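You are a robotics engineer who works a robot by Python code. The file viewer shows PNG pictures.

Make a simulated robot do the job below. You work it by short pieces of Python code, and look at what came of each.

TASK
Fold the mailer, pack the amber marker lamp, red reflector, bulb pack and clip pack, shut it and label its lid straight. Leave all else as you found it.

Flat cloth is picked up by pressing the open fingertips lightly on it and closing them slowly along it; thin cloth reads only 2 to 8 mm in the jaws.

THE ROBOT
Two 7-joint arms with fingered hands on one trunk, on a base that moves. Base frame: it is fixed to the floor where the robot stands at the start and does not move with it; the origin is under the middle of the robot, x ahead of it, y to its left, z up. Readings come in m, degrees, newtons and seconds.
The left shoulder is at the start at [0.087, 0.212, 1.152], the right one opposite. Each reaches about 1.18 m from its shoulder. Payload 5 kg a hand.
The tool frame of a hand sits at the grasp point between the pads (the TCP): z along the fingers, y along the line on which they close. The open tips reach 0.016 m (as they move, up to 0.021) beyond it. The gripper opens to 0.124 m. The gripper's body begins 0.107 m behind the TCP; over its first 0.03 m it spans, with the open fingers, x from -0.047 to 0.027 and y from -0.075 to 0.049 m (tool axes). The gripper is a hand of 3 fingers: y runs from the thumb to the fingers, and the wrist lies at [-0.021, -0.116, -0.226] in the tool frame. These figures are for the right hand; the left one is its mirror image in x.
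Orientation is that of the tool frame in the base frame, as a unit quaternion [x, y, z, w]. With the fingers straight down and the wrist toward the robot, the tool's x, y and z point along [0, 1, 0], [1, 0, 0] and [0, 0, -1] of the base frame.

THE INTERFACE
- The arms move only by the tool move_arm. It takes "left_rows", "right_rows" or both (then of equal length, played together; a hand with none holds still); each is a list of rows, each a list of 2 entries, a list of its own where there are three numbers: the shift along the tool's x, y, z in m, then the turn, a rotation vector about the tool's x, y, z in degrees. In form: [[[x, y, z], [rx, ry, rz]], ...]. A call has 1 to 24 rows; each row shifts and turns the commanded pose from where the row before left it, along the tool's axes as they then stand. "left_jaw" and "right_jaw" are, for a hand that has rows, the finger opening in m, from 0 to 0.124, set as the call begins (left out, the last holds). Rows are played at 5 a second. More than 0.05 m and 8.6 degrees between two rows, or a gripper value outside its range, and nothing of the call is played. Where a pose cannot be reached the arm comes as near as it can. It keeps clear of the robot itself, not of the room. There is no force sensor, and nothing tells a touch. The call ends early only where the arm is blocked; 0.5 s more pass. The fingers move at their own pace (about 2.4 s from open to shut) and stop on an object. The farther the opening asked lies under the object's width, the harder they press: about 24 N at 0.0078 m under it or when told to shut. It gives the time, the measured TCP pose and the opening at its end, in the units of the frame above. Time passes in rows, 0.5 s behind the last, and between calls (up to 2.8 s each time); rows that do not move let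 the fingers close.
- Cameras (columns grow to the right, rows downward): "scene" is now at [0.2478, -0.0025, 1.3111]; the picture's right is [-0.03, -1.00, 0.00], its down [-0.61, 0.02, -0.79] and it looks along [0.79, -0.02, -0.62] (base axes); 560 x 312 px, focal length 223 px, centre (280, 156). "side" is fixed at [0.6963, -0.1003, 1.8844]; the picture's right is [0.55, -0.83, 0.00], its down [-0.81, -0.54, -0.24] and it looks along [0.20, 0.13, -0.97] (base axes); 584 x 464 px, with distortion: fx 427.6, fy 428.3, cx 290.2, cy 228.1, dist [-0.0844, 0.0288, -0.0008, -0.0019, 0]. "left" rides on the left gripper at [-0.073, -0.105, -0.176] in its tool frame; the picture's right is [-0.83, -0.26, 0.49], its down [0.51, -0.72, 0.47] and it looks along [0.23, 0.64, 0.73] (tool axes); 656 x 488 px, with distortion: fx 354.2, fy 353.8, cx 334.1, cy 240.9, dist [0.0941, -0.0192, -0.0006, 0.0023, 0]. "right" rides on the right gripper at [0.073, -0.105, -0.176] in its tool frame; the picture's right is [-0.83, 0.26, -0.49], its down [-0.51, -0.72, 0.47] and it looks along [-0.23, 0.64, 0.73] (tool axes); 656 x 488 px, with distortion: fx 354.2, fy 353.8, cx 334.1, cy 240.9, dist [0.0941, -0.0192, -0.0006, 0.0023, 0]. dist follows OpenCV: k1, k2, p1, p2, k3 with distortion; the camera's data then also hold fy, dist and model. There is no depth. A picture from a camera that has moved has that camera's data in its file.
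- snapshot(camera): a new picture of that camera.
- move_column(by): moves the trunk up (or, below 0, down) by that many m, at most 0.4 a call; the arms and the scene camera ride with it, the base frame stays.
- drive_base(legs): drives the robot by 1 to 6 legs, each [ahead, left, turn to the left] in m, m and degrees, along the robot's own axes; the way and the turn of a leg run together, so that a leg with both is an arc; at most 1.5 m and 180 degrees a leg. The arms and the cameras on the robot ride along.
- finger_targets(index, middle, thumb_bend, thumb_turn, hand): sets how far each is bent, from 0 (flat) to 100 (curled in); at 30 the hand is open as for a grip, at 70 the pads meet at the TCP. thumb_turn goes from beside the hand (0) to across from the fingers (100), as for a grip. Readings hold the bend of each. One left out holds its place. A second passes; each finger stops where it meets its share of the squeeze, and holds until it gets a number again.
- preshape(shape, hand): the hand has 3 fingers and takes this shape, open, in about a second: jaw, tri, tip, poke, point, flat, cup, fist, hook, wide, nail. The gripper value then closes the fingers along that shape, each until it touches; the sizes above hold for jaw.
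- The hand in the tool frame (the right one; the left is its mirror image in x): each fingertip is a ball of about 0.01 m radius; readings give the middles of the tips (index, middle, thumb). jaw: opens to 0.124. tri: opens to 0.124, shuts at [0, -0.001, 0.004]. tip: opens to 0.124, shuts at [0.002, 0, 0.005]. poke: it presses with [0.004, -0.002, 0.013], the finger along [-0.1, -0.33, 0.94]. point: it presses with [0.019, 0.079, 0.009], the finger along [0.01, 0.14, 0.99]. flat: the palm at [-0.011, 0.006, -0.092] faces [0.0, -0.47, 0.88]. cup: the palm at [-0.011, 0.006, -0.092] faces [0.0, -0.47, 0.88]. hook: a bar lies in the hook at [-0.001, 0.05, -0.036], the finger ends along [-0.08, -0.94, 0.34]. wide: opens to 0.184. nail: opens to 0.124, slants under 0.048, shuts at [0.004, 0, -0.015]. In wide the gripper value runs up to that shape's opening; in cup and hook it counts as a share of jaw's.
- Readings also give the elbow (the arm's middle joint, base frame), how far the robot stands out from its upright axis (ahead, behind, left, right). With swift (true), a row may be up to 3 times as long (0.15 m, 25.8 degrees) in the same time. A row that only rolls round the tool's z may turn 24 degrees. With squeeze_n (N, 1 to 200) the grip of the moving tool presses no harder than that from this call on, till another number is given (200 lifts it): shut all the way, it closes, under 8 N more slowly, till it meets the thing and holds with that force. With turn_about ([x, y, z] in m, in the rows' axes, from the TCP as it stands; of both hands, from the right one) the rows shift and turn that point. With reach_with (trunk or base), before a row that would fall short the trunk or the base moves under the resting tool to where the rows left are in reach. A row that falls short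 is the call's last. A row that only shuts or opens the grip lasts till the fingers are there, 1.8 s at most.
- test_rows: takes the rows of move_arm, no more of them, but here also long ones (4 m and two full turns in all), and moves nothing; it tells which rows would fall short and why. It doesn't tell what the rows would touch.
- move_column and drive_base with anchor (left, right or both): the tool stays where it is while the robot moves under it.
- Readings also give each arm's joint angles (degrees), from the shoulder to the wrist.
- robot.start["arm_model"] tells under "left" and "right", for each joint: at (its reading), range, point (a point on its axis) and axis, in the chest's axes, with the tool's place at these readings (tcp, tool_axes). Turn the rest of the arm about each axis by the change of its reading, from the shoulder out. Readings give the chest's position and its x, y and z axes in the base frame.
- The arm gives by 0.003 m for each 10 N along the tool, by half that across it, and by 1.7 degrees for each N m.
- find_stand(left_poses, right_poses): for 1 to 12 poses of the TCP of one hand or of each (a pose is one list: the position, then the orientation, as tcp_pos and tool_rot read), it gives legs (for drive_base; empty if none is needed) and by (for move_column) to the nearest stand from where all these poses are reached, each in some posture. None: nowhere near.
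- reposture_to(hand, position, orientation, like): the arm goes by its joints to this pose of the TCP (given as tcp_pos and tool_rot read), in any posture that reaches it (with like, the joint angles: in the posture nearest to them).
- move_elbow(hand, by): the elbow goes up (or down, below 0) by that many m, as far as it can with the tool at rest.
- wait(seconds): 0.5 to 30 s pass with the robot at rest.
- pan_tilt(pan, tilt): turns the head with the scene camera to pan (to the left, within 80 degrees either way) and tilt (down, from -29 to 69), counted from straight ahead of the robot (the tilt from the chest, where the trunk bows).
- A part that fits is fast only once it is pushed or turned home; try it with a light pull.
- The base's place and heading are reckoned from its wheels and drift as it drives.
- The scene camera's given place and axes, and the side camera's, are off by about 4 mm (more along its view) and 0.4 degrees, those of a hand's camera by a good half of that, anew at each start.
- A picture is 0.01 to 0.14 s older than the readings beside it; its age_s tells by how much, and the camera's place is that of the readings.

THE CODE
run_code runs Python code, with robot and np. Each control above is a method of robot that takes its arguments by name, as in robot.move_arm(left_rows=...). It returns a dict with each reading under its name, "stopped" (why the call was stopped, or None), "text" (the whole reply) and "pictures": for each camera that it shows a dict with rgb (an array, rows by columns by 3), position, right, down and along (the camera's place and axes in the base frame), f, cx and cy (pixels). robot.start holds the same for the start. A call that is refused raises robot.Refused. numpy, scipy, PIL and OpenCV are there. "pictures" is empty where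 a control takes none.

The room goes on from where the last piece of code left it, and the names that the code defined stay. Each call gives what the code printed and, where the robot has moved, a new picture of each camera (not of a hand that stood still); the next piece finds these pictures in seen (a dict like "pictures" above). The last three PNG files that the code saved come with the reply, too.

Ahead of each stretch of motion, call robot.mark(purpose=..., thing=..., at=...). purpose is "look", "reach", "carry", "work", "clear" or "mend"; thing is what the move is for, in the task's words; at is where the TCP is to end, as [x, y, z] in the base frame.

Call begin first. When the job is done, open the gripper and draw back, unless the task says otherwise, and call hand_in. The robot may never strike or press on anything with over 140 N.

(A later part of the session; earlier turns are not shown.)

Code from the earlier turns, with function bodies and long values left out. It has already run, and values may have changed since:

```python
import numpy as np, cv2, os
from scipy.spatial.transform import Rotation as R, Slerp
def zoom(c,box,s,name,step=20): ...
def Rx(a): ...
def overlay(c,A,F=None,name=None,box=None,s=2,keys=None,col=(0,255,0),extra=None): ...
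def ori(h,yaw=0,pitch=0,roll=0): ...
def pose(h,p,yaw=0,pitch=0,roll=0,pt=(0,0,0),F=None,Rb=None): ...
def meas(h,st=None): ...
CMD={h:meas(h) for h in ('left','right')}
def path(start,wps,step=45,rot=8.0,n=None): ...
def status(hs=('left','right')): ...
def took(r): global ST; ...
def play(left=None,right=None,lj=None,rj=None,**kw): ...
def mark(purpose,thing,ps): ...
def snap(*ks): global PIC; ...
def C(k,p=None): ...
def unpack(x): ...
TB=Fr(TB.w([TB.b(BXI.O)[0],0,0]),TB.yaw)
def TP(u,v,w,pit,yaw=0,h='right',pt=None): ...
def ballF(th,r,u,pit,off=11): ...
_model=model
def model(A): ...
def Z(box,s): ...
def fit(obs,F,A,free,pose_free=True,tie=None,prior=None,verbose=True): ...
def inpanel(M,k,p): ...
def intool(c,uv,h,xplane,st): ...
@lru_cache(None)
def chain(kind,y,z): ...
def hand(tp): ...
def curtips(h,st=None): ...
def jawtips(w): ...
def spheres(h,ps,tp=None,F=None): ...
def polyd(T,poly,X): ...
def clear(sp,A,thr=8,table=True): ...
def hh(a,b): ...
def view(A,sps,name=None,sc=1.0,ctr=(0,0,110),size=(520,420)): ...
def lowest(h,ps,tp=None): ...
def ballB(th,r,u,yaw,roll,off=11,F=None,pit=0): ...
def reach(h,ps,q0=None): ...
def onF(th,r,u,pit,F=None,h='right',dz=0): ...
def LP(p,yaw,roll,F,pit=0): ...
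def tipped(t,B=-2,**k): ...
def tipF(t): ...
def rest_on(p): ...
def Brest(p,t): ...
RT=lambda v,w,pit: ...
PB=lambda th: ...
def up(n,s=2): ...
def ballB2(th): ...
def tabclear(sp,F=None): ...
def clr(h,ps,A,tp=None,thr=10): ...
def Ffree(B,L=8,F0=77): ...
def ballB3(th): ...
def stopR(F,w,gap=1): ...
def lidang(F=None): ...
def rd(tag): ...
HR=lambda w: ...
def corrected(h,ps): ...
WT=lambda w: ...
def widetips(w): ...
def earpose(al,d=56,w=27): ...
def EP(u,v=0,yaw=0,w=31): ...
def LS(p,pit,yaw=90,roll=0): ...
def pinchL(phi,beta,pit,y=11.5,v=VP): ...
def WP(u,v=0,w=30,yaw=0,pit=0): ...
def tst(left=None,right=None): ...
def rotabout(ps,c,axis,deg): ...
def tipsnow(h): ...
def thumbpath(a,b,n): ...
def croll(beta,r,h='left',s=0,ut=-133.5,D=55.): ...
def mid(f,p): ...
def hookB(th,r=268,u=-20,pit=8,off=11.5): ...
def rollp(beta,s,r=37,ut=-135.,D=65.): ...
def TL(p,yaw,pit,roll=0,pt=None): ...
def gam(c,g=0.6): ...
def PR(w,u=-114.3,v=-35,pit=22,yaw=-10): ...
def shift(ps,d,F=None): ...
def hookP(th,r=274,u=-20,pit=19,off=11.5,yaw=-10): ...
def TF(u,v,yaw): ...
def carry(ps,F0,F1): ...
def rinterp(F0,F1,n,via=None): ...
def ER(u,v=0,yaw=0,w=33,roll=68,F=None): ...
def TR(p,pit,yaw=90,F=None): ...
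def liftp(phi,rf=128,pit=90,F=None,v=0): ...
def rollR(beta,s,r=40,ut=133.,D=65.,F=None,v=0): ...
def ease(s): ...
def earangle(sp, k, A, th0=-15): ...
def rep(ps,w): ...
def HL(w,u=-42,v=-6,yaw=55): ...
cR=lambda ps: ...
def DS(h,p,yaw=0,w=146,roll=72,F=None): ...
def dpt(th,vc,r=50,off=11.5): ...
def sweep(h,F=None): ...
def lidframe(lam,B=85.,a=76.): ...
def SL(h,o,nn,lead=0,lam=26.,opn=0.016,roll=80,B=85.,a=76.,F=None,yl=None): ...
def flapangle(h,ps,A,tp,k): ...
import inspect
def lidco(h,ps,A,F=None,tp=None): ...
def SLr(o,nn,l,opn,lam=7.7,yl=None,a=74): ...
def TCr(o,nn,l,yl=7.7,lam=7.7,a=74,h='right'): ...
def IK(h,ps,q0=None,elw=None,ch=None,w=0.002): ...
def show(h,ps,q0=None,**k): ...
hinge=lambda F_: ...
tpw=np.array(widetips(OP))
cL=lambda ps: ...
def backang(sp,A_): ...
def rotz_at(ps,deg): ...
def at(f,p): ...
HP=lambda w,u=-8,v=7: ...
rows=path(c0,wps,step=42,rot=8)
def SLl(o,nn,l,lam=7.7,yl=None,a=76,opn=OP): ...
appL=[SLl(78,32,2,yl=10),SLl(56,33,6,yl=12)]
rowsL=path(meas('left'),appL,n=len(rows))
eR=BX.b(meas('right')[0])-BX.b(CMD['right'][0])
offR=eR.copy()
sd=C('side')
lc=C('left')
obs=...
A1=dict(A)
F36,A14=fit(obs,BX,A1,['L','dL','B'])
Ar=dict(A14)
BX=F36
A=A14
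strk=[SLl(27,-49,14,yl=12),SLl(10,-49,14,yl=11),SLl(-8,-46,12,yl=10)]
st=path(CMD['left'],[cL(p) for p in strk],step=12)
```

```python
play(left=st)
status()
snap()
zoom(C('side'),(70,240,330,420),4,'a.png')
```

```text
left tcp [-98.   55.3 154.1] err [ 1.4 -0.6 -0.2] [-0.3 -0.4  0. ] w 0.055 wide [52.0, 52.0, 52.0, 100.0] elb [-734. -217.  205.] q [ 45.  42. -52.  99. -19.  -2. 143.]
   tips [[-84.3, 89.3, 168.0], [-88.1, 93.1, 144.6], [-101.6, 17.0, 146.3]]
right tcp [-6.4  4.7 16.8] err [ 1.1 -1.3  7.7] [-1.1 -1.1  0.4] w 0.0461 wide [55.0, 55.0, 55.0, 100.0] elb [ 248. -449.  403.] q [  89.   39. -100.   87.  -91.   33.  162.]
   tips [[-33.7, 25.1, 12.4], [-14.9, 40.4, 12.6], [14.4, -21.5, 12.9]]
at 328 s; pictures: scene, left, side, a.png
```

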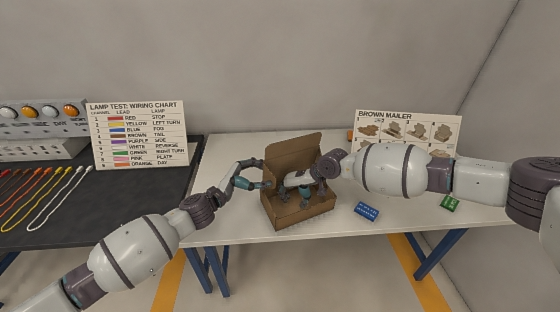

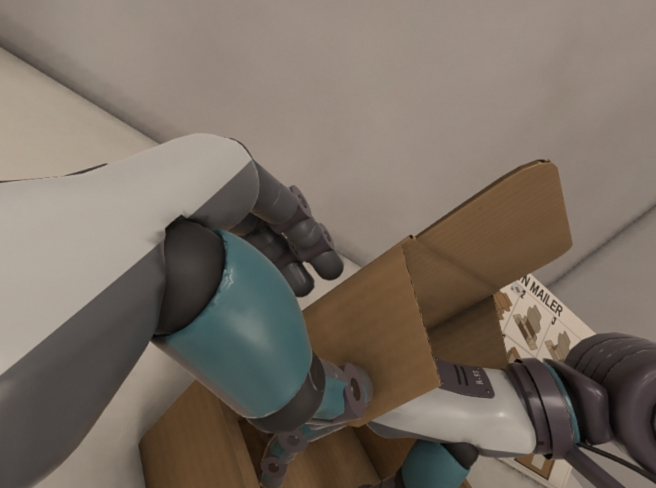

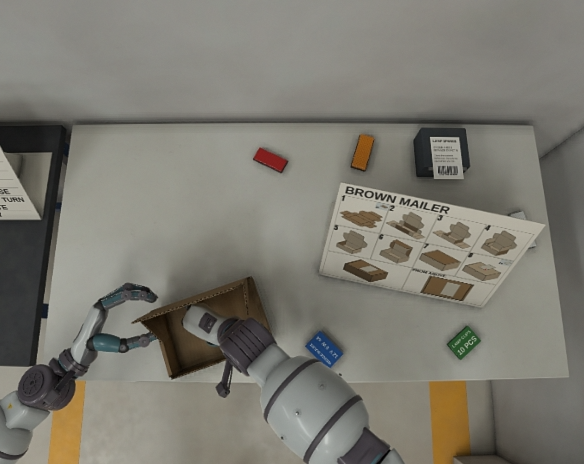

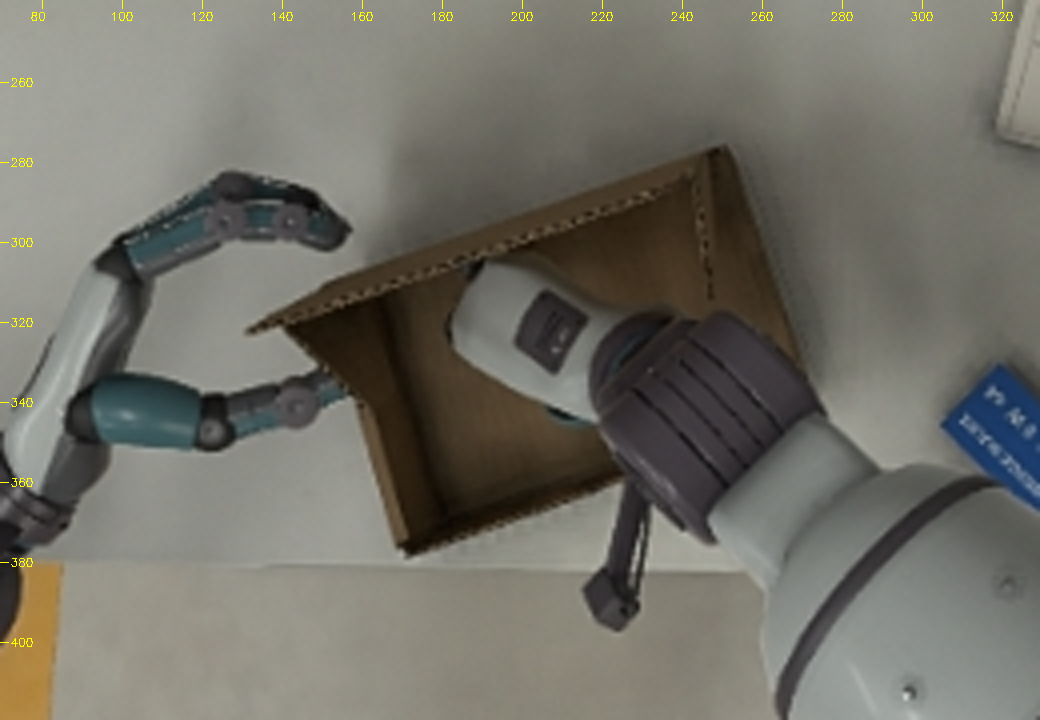

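```python
offL=np.array([1.5,0.3,-1.5]); Bq=91.4
S2=[cL(TCr(o,nn,l,h='left',a=76)) for o,nn,l in ((-24,-9,9),(-34,-7,6),(-41,-5,3),(-43,-4,2))]
spR=spheres('right',meas('right'))
for p,o_ in zip(S2,(0.045,0.03,0.015,0.006)):
    q=shift(p,offL); t_=np.array(widetips(o_)); print(flapangle('left',q,Ar,t_,'dL'),lidco('left',q,Ar,tp=t_),hh(spheres('left',q,t_),spR))
rows=path(CMD['left'],S2,n=6); t_=tst(left=rows); print(t_); assert t_.startswith('every')
play(left=rows,lj=0.006)
status(('left',))
took(robot.finger_targets(index=71,middle=71,thumb_bend=70,hand='left'))
status(('left',))
snap()
zoom(C('left'),(200,150,600,450),2,'a.png')
```

```text
134.0 [[-74.9, 83.5, -22.2], [-79.1, 59.3, -22.9], [-88.1, 75.5, 42.0]] (33, 'th3', 'palm')
152.0 [[-67.3, 83.5, -17.3], [-71.6, 59.3, -17.7], [-75.5, 75.4, 32.6]] (24, 'th3', 'palm')
168.0 [[-62.0, 83.5, -12.3], [-66.2, 59.4, -12.5], [-66.8, 75.4, 23.0]] (21, 'th3', 'palm')
174.0 [[-60.5, 83.5, -8.9], [-64.7, 59.4, -9.0], [-64.3, 75.4, 17.5]] (22, 'th3', 'palm')
every row is in reach
left tcp [-67.9  60.6 152.8] err [ 0.9 -0.   1. ] [-0.1 -0.4 -0. ] w 0.0217 wide [69.0, 67.0, 59.0, 100.0] elb [-695. -240.  165.] q [ 41.  35. -48. 100. -26. -14. 146.]
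   tips [[-62.3, 72.0, 162.4], [-65.2, 78.2, 139.3], [-65.4, 34.0, 148.2]]
left tcp [-66.6  59.6 151.4] err [ 2.2 -1.1 -0.4] [-0.  -0.5 -0.2] w 0.0151 fingers [70.0, 70.0, 69.0, 100.0] elb [-692. -240.  164.] q [ 41.  35. -48. 100. -26. -14. 146.]
   tips [[-61.1, 66.5, 159.5], [-66.2, 71.8, 136.4], [-61.9, 39.1, 146.2]]
at 332 s; pictures: scene, left, side, a.png
```

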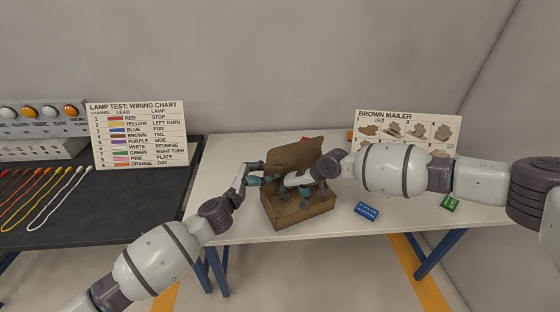

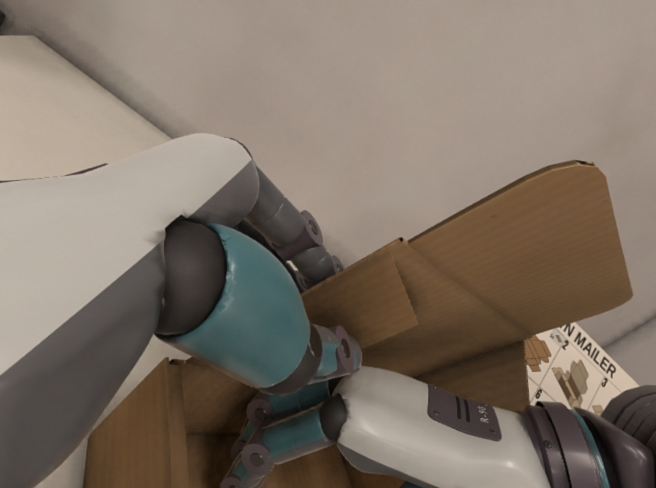

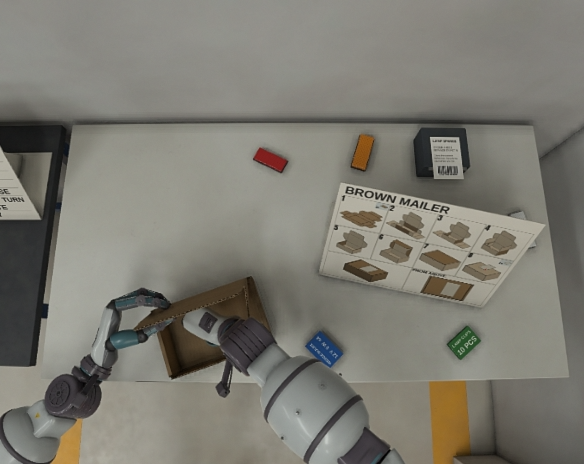

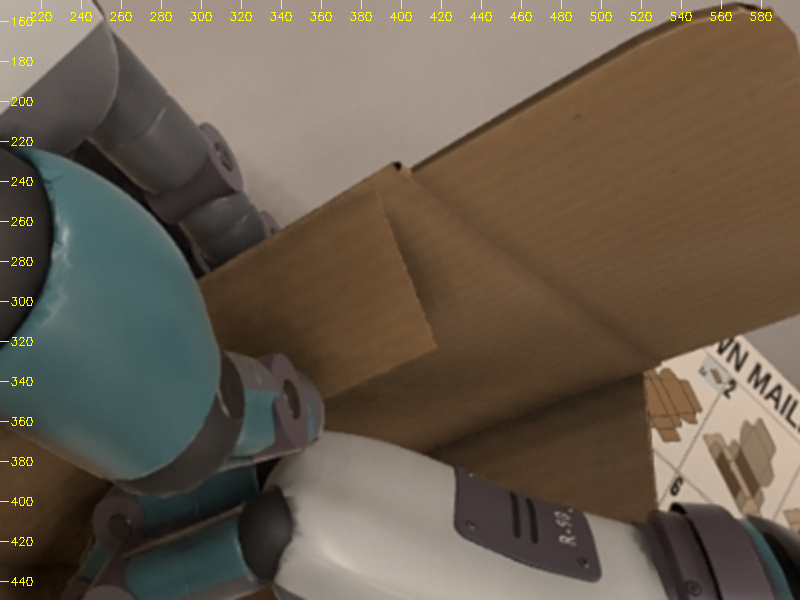

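```python
sd=C('side'); sc=C('scene'); lc=C('left')
obs=[(sd,(172,379),'F',(117.5,76)),(sd,(169,376.5),'oL',(-77,76)),(sd,(251,275.7),'oR',(-77,76)),(lc,(417,323),'dL',(119,66.7)),(lc,(399,233),'L',(-110.3,148.8)),(lc,(529,330),'L',(110.3,148.8)),(lc,(89,437),'base',(-121,77))]
A1=dict(A); A1['dL']=168; A1['L']=12
F37,A15=fit(obs,BX,A1,['L','dL'])
print(TB.b(F37.O),F37.yaw-TB.yaw,'lam',A15['B']+A15['L']-90,lidco('left',meas('left'),A15,F37))
print(model(A)['T'][1]); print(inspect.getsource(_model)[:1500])
spR=spheres('right',meas('right'),F=F37)
for lam_ in (0,5,10,15,20):
    out=[]
    for tau in (30,45,60,75,90,105,115):
        A2=dict(A15); A2['B']=90; A2['L']=lam_; A2['T']=tau; T,poly=model(A2)['T']; out.append(round((polyd(T,poly,spR[0])-spR[1]).min()))
    print(lam_,out)
```

```text
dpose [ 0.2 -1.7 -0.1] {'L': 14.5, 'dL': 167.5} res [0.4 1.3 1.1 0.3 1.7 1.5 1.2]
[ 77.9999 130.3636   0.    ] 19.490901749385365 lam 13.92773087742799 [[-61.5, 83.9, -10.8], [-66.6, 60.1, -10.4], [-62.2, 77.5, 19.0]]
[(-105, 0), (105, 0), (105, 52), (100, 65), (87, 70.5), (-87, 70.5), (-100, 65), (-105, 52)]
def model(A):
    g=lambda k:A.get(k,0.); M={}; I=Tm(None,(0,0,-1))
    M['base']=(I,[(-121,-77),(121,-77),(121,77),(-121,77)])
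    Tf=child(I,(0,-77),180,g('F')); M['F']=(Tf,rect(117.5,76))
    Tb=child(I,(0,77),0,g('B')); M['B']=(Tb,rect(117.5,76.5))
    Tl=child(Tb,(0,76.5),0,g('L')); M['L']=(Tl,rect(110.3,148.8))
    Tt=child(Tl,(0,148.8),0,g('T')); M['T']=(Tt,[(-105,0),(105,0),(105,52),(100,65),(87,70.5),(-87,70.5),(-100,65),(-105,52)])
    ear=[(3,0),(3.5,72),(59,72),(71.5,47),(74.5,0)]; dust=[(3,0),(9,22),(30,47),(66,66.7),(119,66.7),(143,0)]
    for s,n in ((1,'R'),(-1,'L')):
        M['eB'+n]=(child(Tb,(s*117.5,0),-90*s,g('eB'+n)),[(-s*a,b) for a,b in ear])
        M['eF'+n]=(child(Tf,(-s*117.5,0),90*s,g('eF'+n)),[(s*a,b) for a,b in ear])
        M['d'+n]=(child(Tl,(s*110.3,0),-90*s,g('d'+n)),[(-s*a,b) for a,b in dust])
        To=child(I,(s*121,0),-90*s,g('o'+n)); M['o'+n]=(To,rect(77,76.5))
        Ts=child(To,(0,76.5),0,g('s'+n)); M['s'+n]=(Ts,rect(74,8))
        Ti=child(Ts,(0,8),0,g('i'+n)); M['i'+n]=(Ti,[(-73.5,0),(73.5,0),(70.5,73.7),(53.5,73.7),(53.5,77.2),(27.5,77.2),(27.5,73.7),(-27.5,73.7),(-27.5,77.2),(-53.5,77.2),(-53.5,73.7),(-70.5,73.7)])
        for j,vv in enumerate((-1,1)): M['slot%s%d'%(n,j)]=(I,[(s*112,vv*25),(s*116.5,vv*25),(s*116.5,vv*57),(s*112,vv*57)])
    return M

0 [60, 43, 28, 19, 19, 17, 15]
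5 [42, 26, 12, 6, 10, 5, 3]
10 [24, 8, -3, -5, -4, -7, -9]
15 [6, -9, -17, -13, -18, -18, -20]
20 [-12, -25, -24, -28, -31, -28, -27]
at 332 s; pictures: none, as the robot has not moved
```

```python
BX=F37; A=A15
OPT=0.041; tpT=np.array(widetips(OPT))
def XS(a_t,n_t,yl,u=-80,lam=0.,opn=OPT,lead=0,B=90.,roll=88):
    c,t,n=lidframe(lam,B,a_t); Rb=Rx(yl)@R.from_rotvec(np.radians([0,0,-lead])).as_matrix()@ori('left',0,0,roll)
    return pose('left',c+np.array([u,0,0])+n_t*n,pt=(0,-opn*500-10.5,3),Rb=Rb)
def tuckangle(sp,A_,sel=('idx','mid')):
    m=np.array([x.startswith(sel) for x in sp[2]])
    for th in np.arange(130,-30,-1.):
        A2=dict(A_); A2['T']=th; T,poly=model(A2)['T']; d=polyd(T,poly,sp[0][m])-sp[1][m]-0.5
        if d.min()<0:
            X=sp[0][m][d.argmin()]; return th+1,str(sp[2][m][d.argmin()]),(np.linalg.inv(T)@np.r_[X,1])[:2].round(0).tolist()
A0=dict(A); A0.update(B=90,L=0,dL=168,T=0)
q=None; spR=spheres('right',meas('right'))
for a_t,yl in ((118,50),(118,60),(117,75),(115,90),(113,105),(111,120),(109,130),(107,138)):
    p=XS(a_t,-19,yl); sp=spheres('left',p,tpT); ta=tuckangle(sp,A0); A2=dict(A0); A2['T']=ta[0] if ta else 0
    print(a_t,yl,ta,[c for c in clear(sp,A2,5,table=False) if not (c[1]=='T' and c[2][:3] in('idx','mid'))],hh(sp,spR)[0],show('left',p,q)); q=IK('left',p,q)[0]
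```

```text
118 50 (np.float64(-7.0), 'idx3', [-78.0, 23.0]) [(1, 'dL', 'th3')] 65 q[31, 15, -18, 89, -30, 27, 102] e0/0 el[-363, -377, 82] wr[-218, 40, 120]
118 60 (np.float64(16.0), 'idx3', [-78.0, 24.0]) [(1, 'dL', 'th3')] 64 q[32, 13, -16, 86, -31, 36, 94] e0/0 el[-348, -371, 81] wr[-222, 53, 113]
117 75 (np.float64(42.0), 'idx3', [-78.0, 30.0]) [(1, 'dL', 'th3')] 63 q[34, 12, -14, 82, -33, 48, 83] e0/0 el[-337, -356, 85] wr[-230, 73, 107]
115 90 (np.float64(62.0), 'idx3', [-78.0, 37.0]) [(1, 'dL', 'th3'), (4, 'dL', 'th2')] 63 q[36, 11, -13, 78, -35, 59, 72] e0/0 el[-332, -338, 92] wr[-237, 94, 106]
113 105 (np.float64(78.0), 'idx3', [-78.0, 47.0]) [(0, 'dL', 'th2'), (1, 'dL', 'th3'), (3, 'L', 'th2'), (5, 'L', 'th3')] 63 q[39, 12, -13, 75, -37, 68, 62] e0/0 el[-333, -319, 102] wr[-244, 115, 110]
111 120 (np.float64(91.0), 'idx3', [-78.0, 57.0]) [(-4, 'dL', 'th2'), (-2, 'dL', 'th3'), (-1, 'L', 'th2'), (1, 'L', 'th3')] 61 q[41, 12, -14, 72, -41, 76, 51] e0/0 el[-337, -302, 113] wr[-251, 133, 120]
109 130 (np.float64(99.0), 'idx3', [-78.0, 64.0]) [(-6, 'dL', 'th2'), (-4, 'L', 'th2'), (-4, 'dL', 'th3'), (-2, 'L', 'th3')] 60 q[43, 13, -15, 71, -44, 81, 44] e0/0 el[-341, -291, 120] wr[-254, 143, 128]
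107 138 (np.float64(105.0), 'idx3', [-78.0, 70.0]) [(-8, 'dL', 'th2'), (-6, 'dL', 'th3'), (-5, 'L', 'th2'), (-3, 'L', 'th3')] 58 q[44, 14, -16, 71, -46, 84, 38] e0/0 el[-345, -284, 125] wr[-257, 150, 136]
at 332 s; pictures: none, as the robot has not moved
```

```python
profT=[(118,50),(118,62),(117,75),(113,87),(106,97),(99,104),(92,110),(89,112)]
q=None
for a_t,yl in profT:
    p=XS(a_t,-19,yl,u=-78); sp=spheres('left',p,tpT); ta=tuckangle(sp,A0); A2=dict(A0); A2['T']=ta[0] if ta else 0
    T,poly=model(A2)['T']
    print(a_t,yl,ta,[c for c in clear(sp,A2,5,table=False) if not (c[1]=='T' and c[2][:3] in('idx','mid'))],'T-R',round((polyd(T,poly,spR[0])-spR[1]).min()),tabclear(sp))
offL=np.array([1.5,-0.3,-1.0])
W0=[XS(88,-30,18,u=-66,lam=5,roll=82),XS(104,-25,35,u=-73,lam=2,roll=85),XS(118,-19,50,u=-78)]
print(BX.b(meas('left')[0]).round(1))
for p in W0: print(BX.b(p[0]).round(1),lidco('left',p,A0,tp=tpT))
r0=path(CMD['left'],[cL(p) for p in W0],step=20,rot=7.5)
r1=path(r0[-1],[cL(XS(a_t,-19,yl,u=-78)) for a_t,yl in profT[1:]],step=9,rot=6.5)
print(len(r0),len(r1),tst(left=r0+r1))
```

```text
118 50 (np.float64(-7.0), 'idx3', [-76.0, 23.0]) [(1, 'dL', 'th3')] T-R 85 (58, 'wrist')
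118 62 (np.float64(20.0), 'idx3', [-76.0, 25.0]) [(1, 'dL', 'th3')] T-R 71 (56, 'wrist')
117 75 (np.float64(42.0), 'idx3', [-76.0, 30.0]) [(1, 'dL', 'th3')] T-R 46 (57, 'wrist')
113 87 (np.float64(62.0), 'idx3', [-76.0, 34.0]) [(1, 'dL', 'th3'), (4, 'dL', 'th2')] T-R 27 (58, 'wrist')
106 97 (np.float64(81.0), 'idx3', [-76.0, 37.0]) [(1, 'dL', 'th3'), (2, 'dL', 'th2'), (5, 'L', 'th2')] T-R 18 (52, 'wrist')
99 104 (np.float64(96.0), 'idx3', [-76.0, 41.0]) [(0, 'dL', 'th2'), (1, 'dL', 'th3'), (3, 'L', 'th2'), (5, 'L', 'th3')] T-R 20 (45, 'wrist')
92 110 (np.float64(107.0), 'idx3', [-76.0, 47.0]) [(-2, 'dL', 'th2'), (0, 'dL', 'th3'), (1, 'L', 'th2'), (3, 'L', 'th3')] T-R 17 (39, 'wrist')
89 112 (np.float64(111.0), 'idx3', [-76.0, 49.0]) [(-2, 'dL', 'th2'), (0, 'dL', 'th3'), (1, 'L', 'th2'), (3, 'L', 'th3')] T-R 16 (37, 'wrist')
[-67.   61.1 151.4]
[-69.   68.8 170.5] [[-62.8, 111.8, -18.4], [-66.2, 88.7, -25.9], [-65.5, 85.0, 37.5]]
[-76.   73.6 196.6] [[-70.3, 145.1, -17.0], [-72.4, 125.1, -31.0], [-72.5, 103.0, 28.6]]
[-81.   77.8 217.3] [[-75.7, 170.5, -14.1], [-76.6, 154.8, -32.8], [-77.5, 118.0, 19.0]]
6 10 every row is in reach
at 332 s; pictures: scene, side
```

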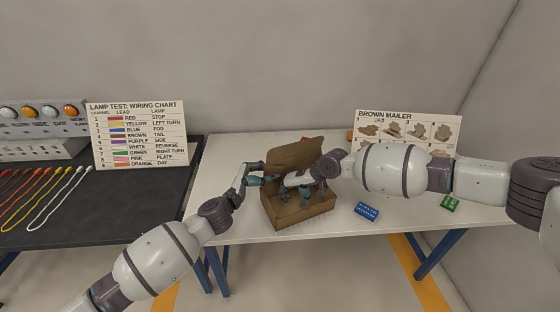

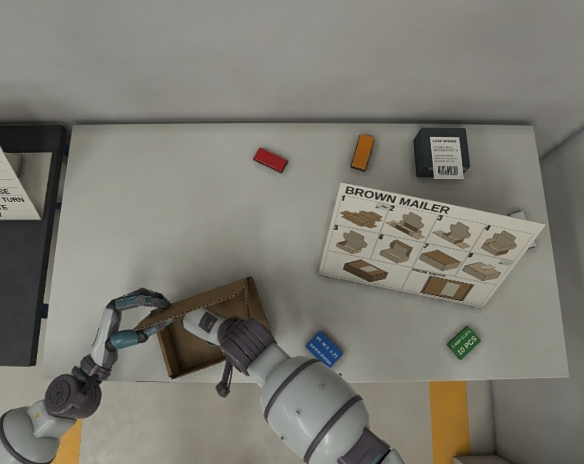

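```python
mark('reach','tuck flap of the mailer',r0[-1])
play(left=[CMD['left']]+r0,lj=OPT)
status()
snap()
zoom(C('side'),(70,240,330,420),4,'a.png')
zoom(C('scene'),(190,110,370,250),5,'b.png')
```

```text
left tcp [-80.9  77.9 217.2] err [ 1.6 -0.3 -1.1] [-0.3 -0.2  0.3] w 0.0428 wide [57.0, 56.0, 56.0, 100.0] elb [-532. -365.   67.] q [ 29.   7.  -9.  89. -49.  33. 115.]
   tips [[-77.8, 90.8, 245.4], [-76.8, 109.8, 231.7], [-78.1, 58.2, 194.0]]
right tcp [-7.4  7.6 16.6] err [ 0.4 -0.1  7.5] [-1.3 -0.9 -0.1] w 0.0445 wide [55.0, 55.0, 56.0, 100.0] elb [ 251. -445.  404.] q [  89.   39. -100.   87.  -91.   33.  163.]
   tips [[-34.2, 26.7, 11.8], [-14.2, 42.7, 11.7], [13.4, -19.1, 12.6]]
at 336 s; pictures: scene, left, side, a.png, b.png
```

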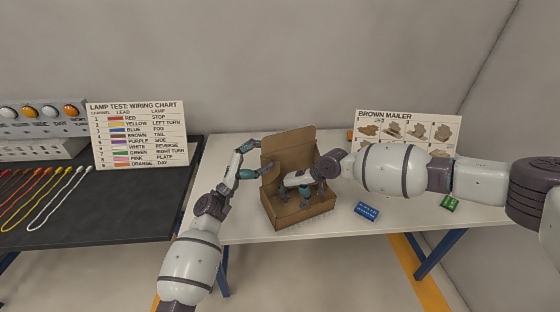

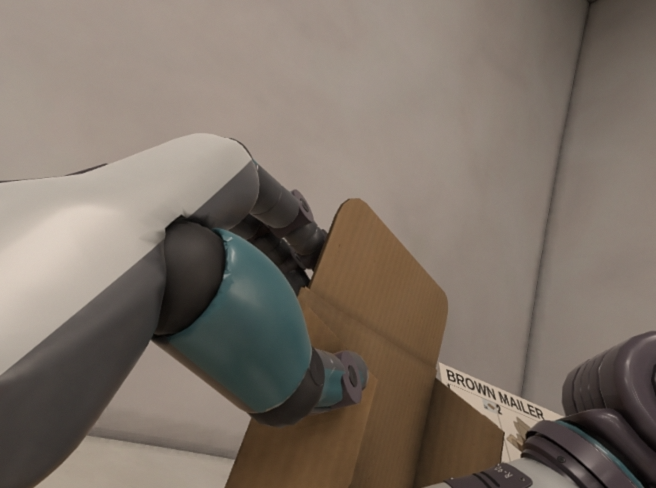

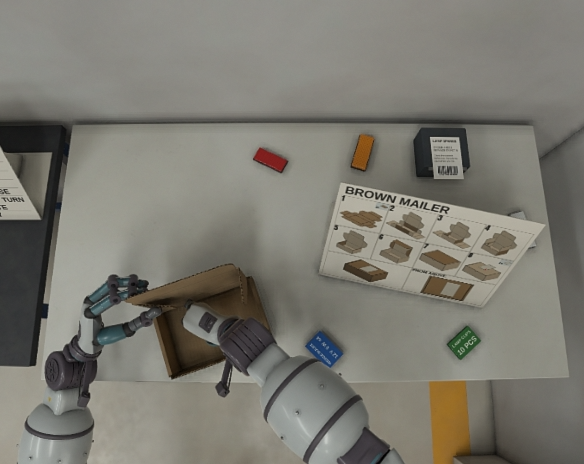

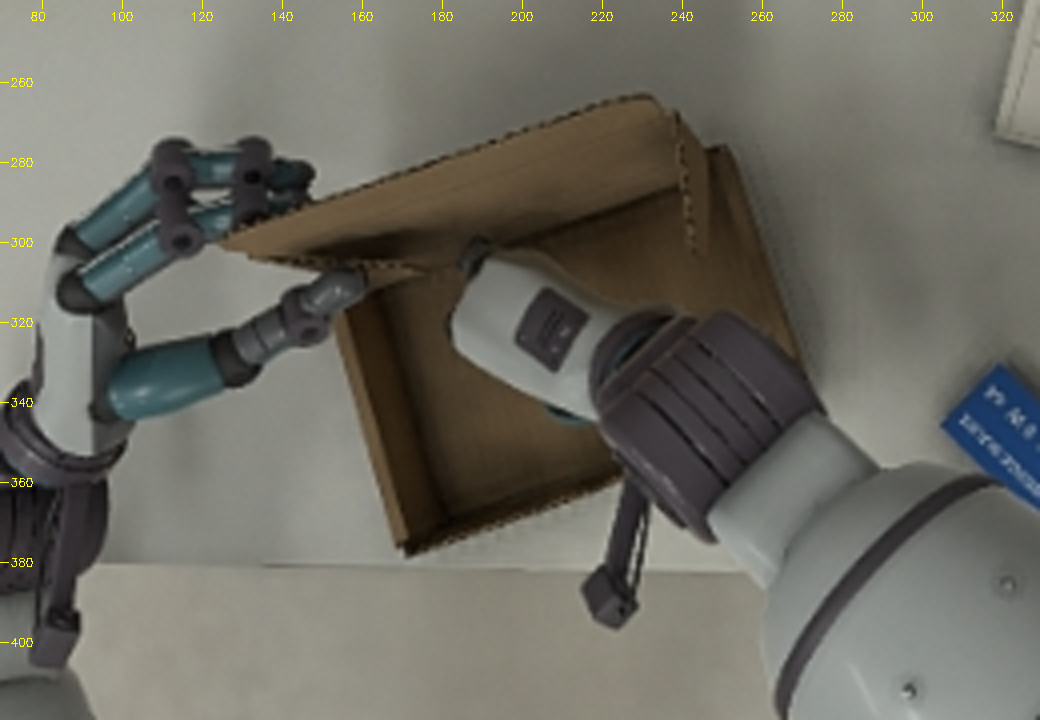

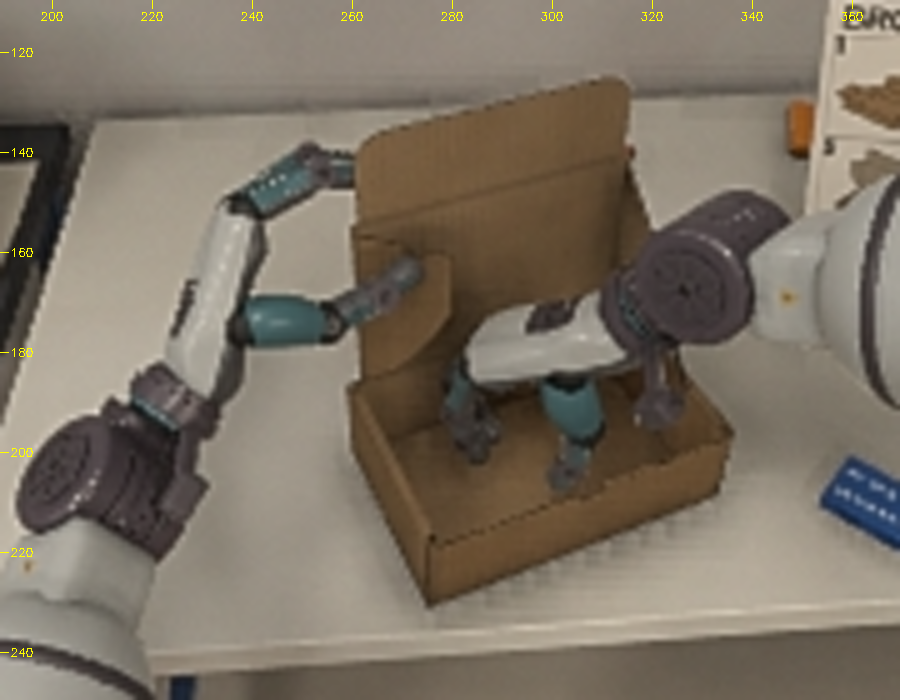

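```python
profT=[(118,62,3),(117,75,6),(113,87,10),(106,97,13),(99,104,15),(93,109,16),(90,111,16)]
q=None
def foreclear(P_):
    w_,e_=P_[5],P_[3]; L_=np.linalg.norm(e_-w_); s=np.linspace(0,L_,30); X=w_+(e_-w_)*(s/L_)[:,None]; r=np.interp(s,[0,70,130,200,320,450],[50,50,72,80,72,65])
    return round(tabclear((X,r,np.array(['fa']*30)),F=TB)[0])
for a_t,yl,ld in profT:
    p=XS(a_t,-19,yl,u=-80,lead=ld); sp=spheres('left',p,tpT); ta=tuckangle(sp,A0); A2=dict(A0); A2['T']=ta[0] if ta else 0
    q,e,er,P_=IK('left',p,q)
    print(a_t,yl,ta,[c for c in clear(sp,A2,5,table=False) if not (c[1]=='T' and c[2][:3] in('idx','mid'))],hh(sp,spR)[0],foreclear(P_),P_[3].round(0),P_[5].round(0))
r1=path(CMD['left'],[cL(XS(a_t,-19,yl,u=-80,lead=ld)) for a_t,yl,ld in profT],step=9,rot=6.5)
print(len(r1),tst(left=r1))
```

```text
118 62 (np.float64(20.0), 'idx3', [-75.0, 25.0]) [(1, 'dL', 'th3')] 65 57 [-304. -374.   73.] [-229.   59.  123.]
117 75 (np.float64(43.0), 'idx3', [-71.0, 29.0]) [(1, 'dL', 'th3')] 66 57 [-308. -358.   80.] [-239.   77.  131.]
113 87 (np.float64(64.0), 'idx3', [-67.0, 33.0]) [(1, 'dL', 'th3')] 63 64 [-319. -345.   87.] [-247.   89.  144.]
106 97 (np.float64(85.0), 'idx3', [-64.0, 36.0]) [(1, 'dL', 'th3'), (3, 'dL', 'th2')] 57 68 [-327. -339.   91.] [-251.   94.  152.]
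99 104 (np.float64(99.0), 'idx3', [-62.0, 40.0]) [(1, 'dL', 'th3'), (2, 'dL', 'th2'), (4, 'L', 'th2')] 52 71 [-331. -337.   93.] [-252.   95.  156.]
93 109 (np.float64(109.0), 'idx3', [-61.0, 45.0]) [(1, 'dL', 'th3'), (2, 'dL', 'th2'), (4, 'L', 'th2')] 48 71 [-333. -337.   93.] [-253.   95.  156.]
90 111 (np.float64(114.0), 'mid3', [-62.0, 22.0]) [(1, 'dL', 'th2'), (1, 'dL', 'th3'), (3, 'L', 'th2')] 46 69 [-332. -337.   93.] [-253.   95.  153.]
10 every row is in reach
at 336 s; pictures: scene, side
```

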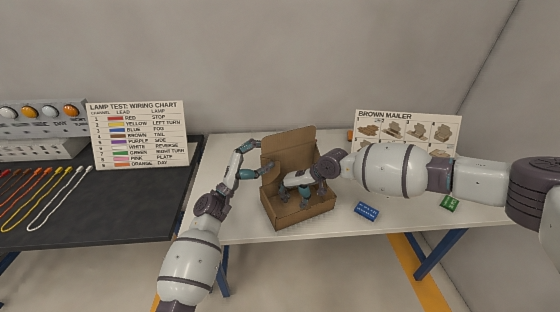

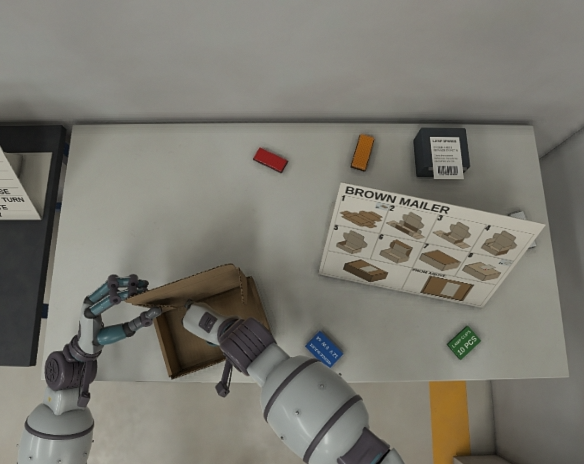

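```python
mark('work','tuck flap of the mailer',r1[-1])
play(left=r1[:7])
status()
snap()
zoom(C('side'),(70,240,330,420),4,'a.png')
zoom(C('scene'),(190,110,370,250),5,'b.png')
```

```text
left tcp [-75.9  53.7 217.7] err [ 2.2 -2.8  1.7] [-1.5 -1.1  0.1] w 0.0425 wide [56.0, 56.0, 57.0, 98.0] elb [-568. -293.  100.] q [ 36.  15. -15.  84. -46.  52.  81.]
   tips [[-65.9, 45.1, 247.8], [-65.8, 67.8, 248.5], [-77.9, 48.8, 185.0]]
right tcp [-6.6  9.7 15.4] err [1.2 2.  6.3] [-0.7 -0.6  0.3] w 0.0429 wide [56.0, 55.0, 57.0, 100.0] elb [ 252. -447.  403.] q [  89.   39. -100.   87.  -91.   32.  162.]
   tips [[-33.5, 28.7, 10.9], [-13.6, 44.8, 10.9], [12.5, -11.3, 11.5]]
at 337 s; pictures: scene, left, side, a.png, b.png
```

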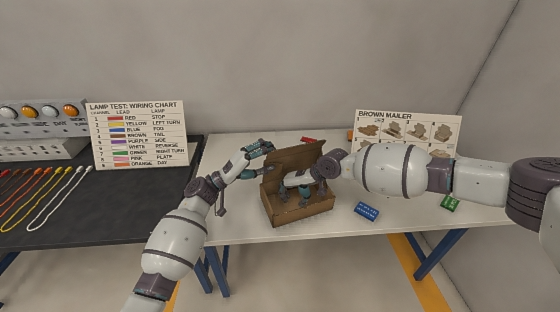

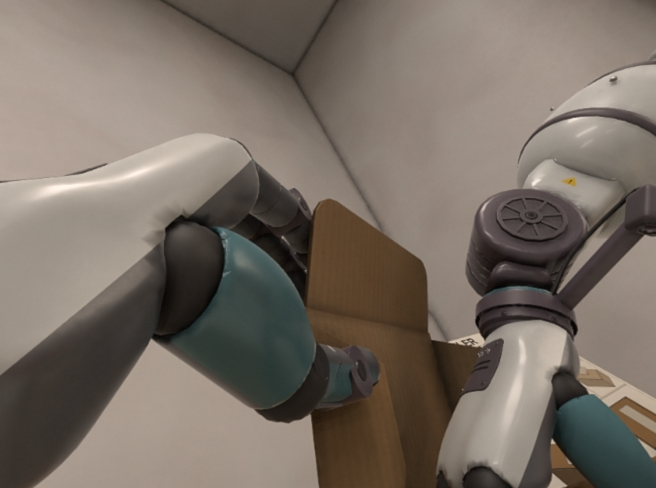

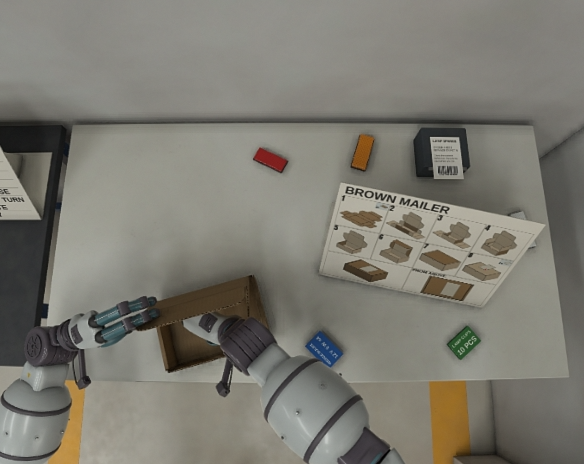

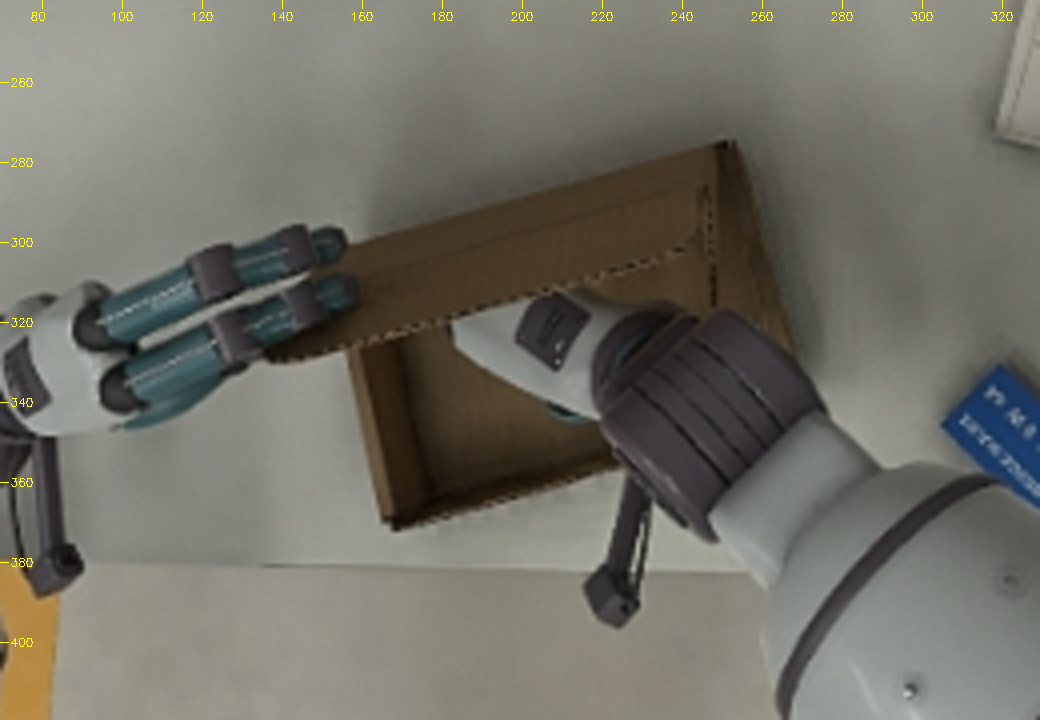

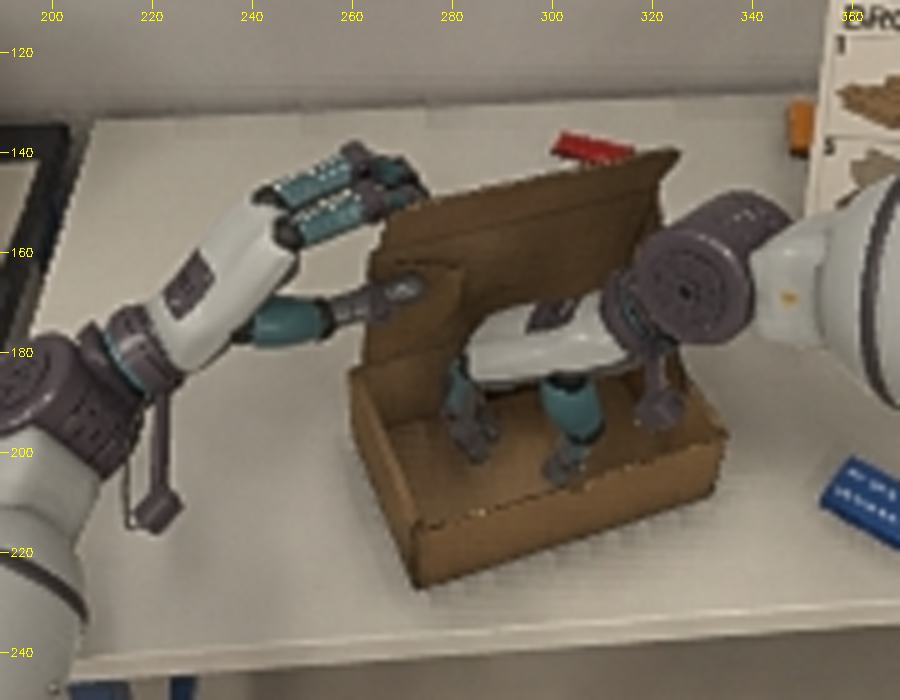

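```python
sd=C('side'); sc=C('scene'); lc=C('left'); rc=snap('right')['right']
obs=[(sd,(168.5,372),'F',(117.5,76)),(sd,(165.5,369.5),'oL',(-77,76)),(sd,(253,274.5),'oR',(-77,76)),(sd,(246.5,285),'L',(110.3,148.8)),(sd,(243.5,300),'T',(100,65)),(sd,(137,329),'T',(-100,65)),
(lc,(430,338),'L',(110.3,148.8)),(lc,(307,308),'T',(-105,0)),(lc,(320,203),'T',(-100,65)),(lc,(424,267),'T',(100,65)),(sc,(273.5,226.5),'base',(-121,-77)),(sc,(260,184),'oL',(77,76)),(sc,(325,140),'T',(100,65))]
A1=dict(A0); A1['T']=20; A1['L']=12
F38,A16=fit(obs,BX,A1,['L','T','B'])
print(TB.b(F38.O),F38.yaw-TB.yaw,'lam',A16['B']+A16['L']-90,lidco('left',meas('left'),A16,F38))
overlay(lc,A16,F=F38,name='a.png',s=2,box=(230,170,560,488),keys=['B','L','T','dL','dR'])
overlay(sd,A16,F=F38,name='b.png',s=4,box=(70,250,290,400),keys=['F','B','L','T','oL','oR'])
sp=spheres('left',meas('left'),F=F38); print(clear(sp,A16,5,table=False), tuckangle(sp,A16)); print(clear(spheres('right',meas('right'),F=F38),A16,8,table=False))
```

```text
dpose [ 2.8 11.  -3.6] {'L': 18.9, 'T': 12.6, 'B': 87.9} res [0.6 0.9 0.4 0.9 0.4 1.  2.5 1.1 0.4 1.4 1.6 0.7 0.5]
[ 76.9396 141.6478   0.    ] 15.858965678251167 lam 16.75073197471633 [[-70.7, 179.5, -1.7], [-72.1, 173.6, -23.6], [-82.9, 118.6, 13.7]]
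[(-3, 'dL', 'th3'), (-2, 'T', 'idx3'), (2, 'T', 'idx2'), (3, 'L', 'th3'), (3, 'dL', 'th2'), (4, 'L', 'th2')] (np.float64(18.0), 'idx3', [-70.0, 29.0])
[(1, 'base', 'idx3'), (1, 'base', 'mid3'), (2, 'base', 'th3')]
at 337 s; pictures: a.png, b.png
```

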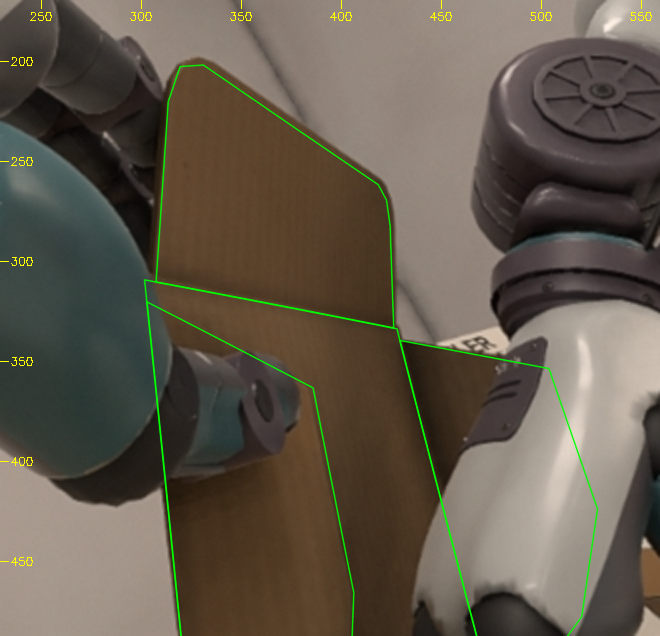

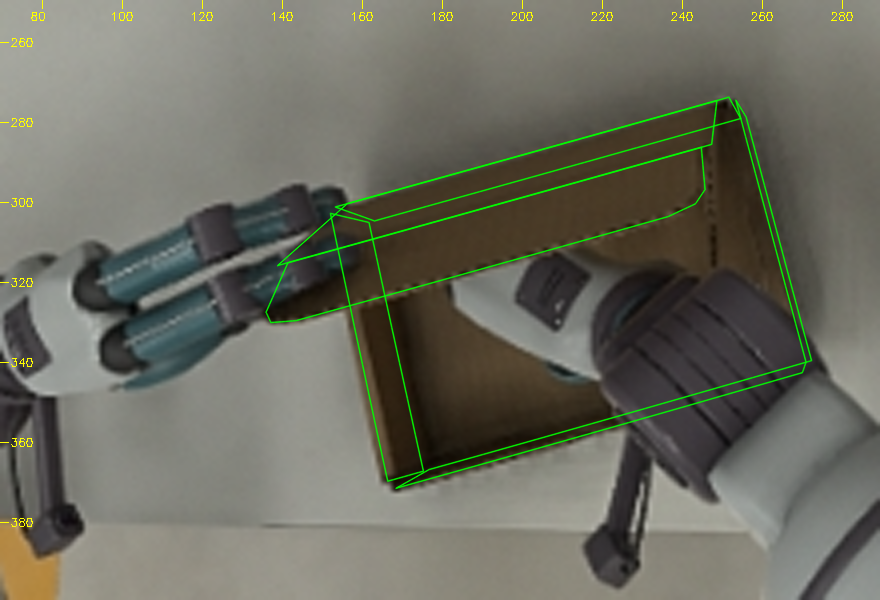

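```python
OP2=0.070; tp2=np.array(widetips(OP2))
q=None
for a_t,yl,ld in ((121,78,6),(121,84,6),(121,90,7),(119,95,8),(114,99,9),(106,102,10),(96,104,11),(86,105,12),(76,106,13),(68,106,14),(62,106,14)):
    p=XS(a_t,-17,yl,u=-80,lead=ld,opn=OP2); sp=spheres('left',p,tp2); ta=tuckangle(sp,A0); A2=dict(A0); A2['T']=ta[0] if ta else 0
    q,e,er,P_=IK('left',p,q)
    print(a_t,yl,BX.b(p[0]).round(0),ta,[c for c in clear(sp,A2,3,table=False) if not (c[1]=='T' and c[2][:3] in('idx','mid'))],hh(sp,spR)[0],foreclear(P_))
print(BX.b(CMD['left'][0]))
```

```text
121 78 [-78.  69. 241.] (np.float64(17.0), 'idx3', [-68.0, 61.0]) [(-1, 'dL', 'th3')] 69 69
121 84 [-78.  65. 242.] (np.float64(25.0), 'idx3', [-68.0, 63.0]) [(-1, 'dL', 'th3')] 69 68
121 90 [-77.  60. 242.] (np.float64(32.0), 'idx3', [-67.0, 66.0]) [(-1, 'dL', 'th3'), (3, 'dL', 'th2')] 69 71
119 95 [-77.  56. 240.] (np.float64(40.0), 'idx3', [-65.0, 66.0]) [(-1, 'dL', 'th3'), (2, 'dL', 'th2')] 68 74
114 99 [-76.  53. 234.] (np.float64(47.0), 'idx3', [-64.0, 64.0]) [(-1, 'dL', 'th3'), (2, 'dL', 'th2')] 64 74
106 102 [-75.  50. 226.] (np.float64(57.0), 'idx3', [-62.0, 60.0]) [(-1, 'dL', 'th3'), (1, 'dL', 'th2')] 58 72
96 104 [-74.  49. 215.] (np.float64(68.0), 'idx3', [-60.0, 55.0]) [(-1, 'dL', 'th3'), (1, 'dL', 'th2'), (3, 'L', 'th2')] 51 68
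86 105 [-73.  48. 205.] (np.float64(80.0), 'idx3', [-59.0, 51.0]) [(-1, 'dL', 'th3'), (1, 'dL', 'th2'), (3, 'L', 'th2')] 45 65
76 106 [-73.  47. 195.] (np.float64(93.0), 'idx3', [-57.0, 49.0]) [(-1, 'dL', 'th3'), (1, 'dL', 'th2'), (3, 'L', 'th2')] 40 61
68 106 [-72.  48. 187.] (np.float64(103.0), 'idx3', [-56.0, 48.0]) [(-1, 'dL', 'th3'), (1, 'dL', 'th2'), (3, 'L', 'th2')] 36 59
62 106 [-72.  48. 181.] (np.float64(112.0), 'mid3', [-57.0, 23.0]) [(-1, 'dL', 'th3'), (1, 'dL', 'th2'), (3, 'L', 'th2')] 34 55
[-78.0783  56.5273 216.0043]
at 337 s; pictures: none, as the robot has not moved
```

```python
OP2=0.064; tp2=np.array(widetips(OP2))
XT=lambda a_t,yl,ld,n=-17,lam=0.:cL(XS(a_t,n,yl,u=-80,lead=ld,opn=OP2,lam=lam))
pa=XT(120,85,8,n=-18)
rA=path(CMD['left'],[pa],n=3)
rB=path(pa,[XT(120,91,8),XT(118,97,9),XT(112,102,10),XT(104,105,11)],step=7,rot=4)
for p in rB:
    sp=spheres('left',shift(p,offL),tp2); print(tuckangle(sp,A0))
print(len(rB),tst(left=rA+rB))
play(left=rA+rB,right=[shift(CMD['right'],(0,0,-3))],lj=OP2)
status()
snap()
zoom(C('side'),(70,240,330,420),4,'a.png')
zoom(C('scene'),(190,110,370,250),5,'b.png')
```

```text
(np.float64(35.0), 'idx3', [-66.0, 59.0])
(np.float64(39.0), 'idx3', [-66.0, 60.0])
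(np.float64(44.0), 'idx3', [-65.0, 61.0])
(np.float64(51.0), 'idx3', [-64.0, 60.0])
(np.float64(59.0), 'idx3', [-63.0, 58.0])
(np.float64(67.0), 'idx3', [-62.0, 56.0])
6 every row is in reach
left tcp [-76.2  46.7 222.4] err [ 0.1 -2.6  1.1] [-0.6 -0.4 -0. ] w 0.0593 wide [48.0, 50.0, 54.0, 98.0] elb [-560. -286.  102.] q [ 37.  14. -14.  83. -48.  58.  71.]
   tips [[-62.9, 29.1, 261.4], [-65.9, 52.0, 263.5], [-78.8, 49.4, 187.3]]
right tcp [-7.5 12.9 16.6] err [ 0.3  5.2 10.5] [-0.6 -1.   0.4] w 0.0462 wide [55.0, 55.0, 55.0, 100.0] elb [ 251. -444.  404.] q [  89.   39. -100.   87.  -90.   32.  161.]
   tips [[-34.4, 31.8, 11.9], [-14.5, 48.0, 12.1], [13.4, -11.4, 13.8]]
at 340 s; pictures: scene, right, left, side, a.png, b.png
```

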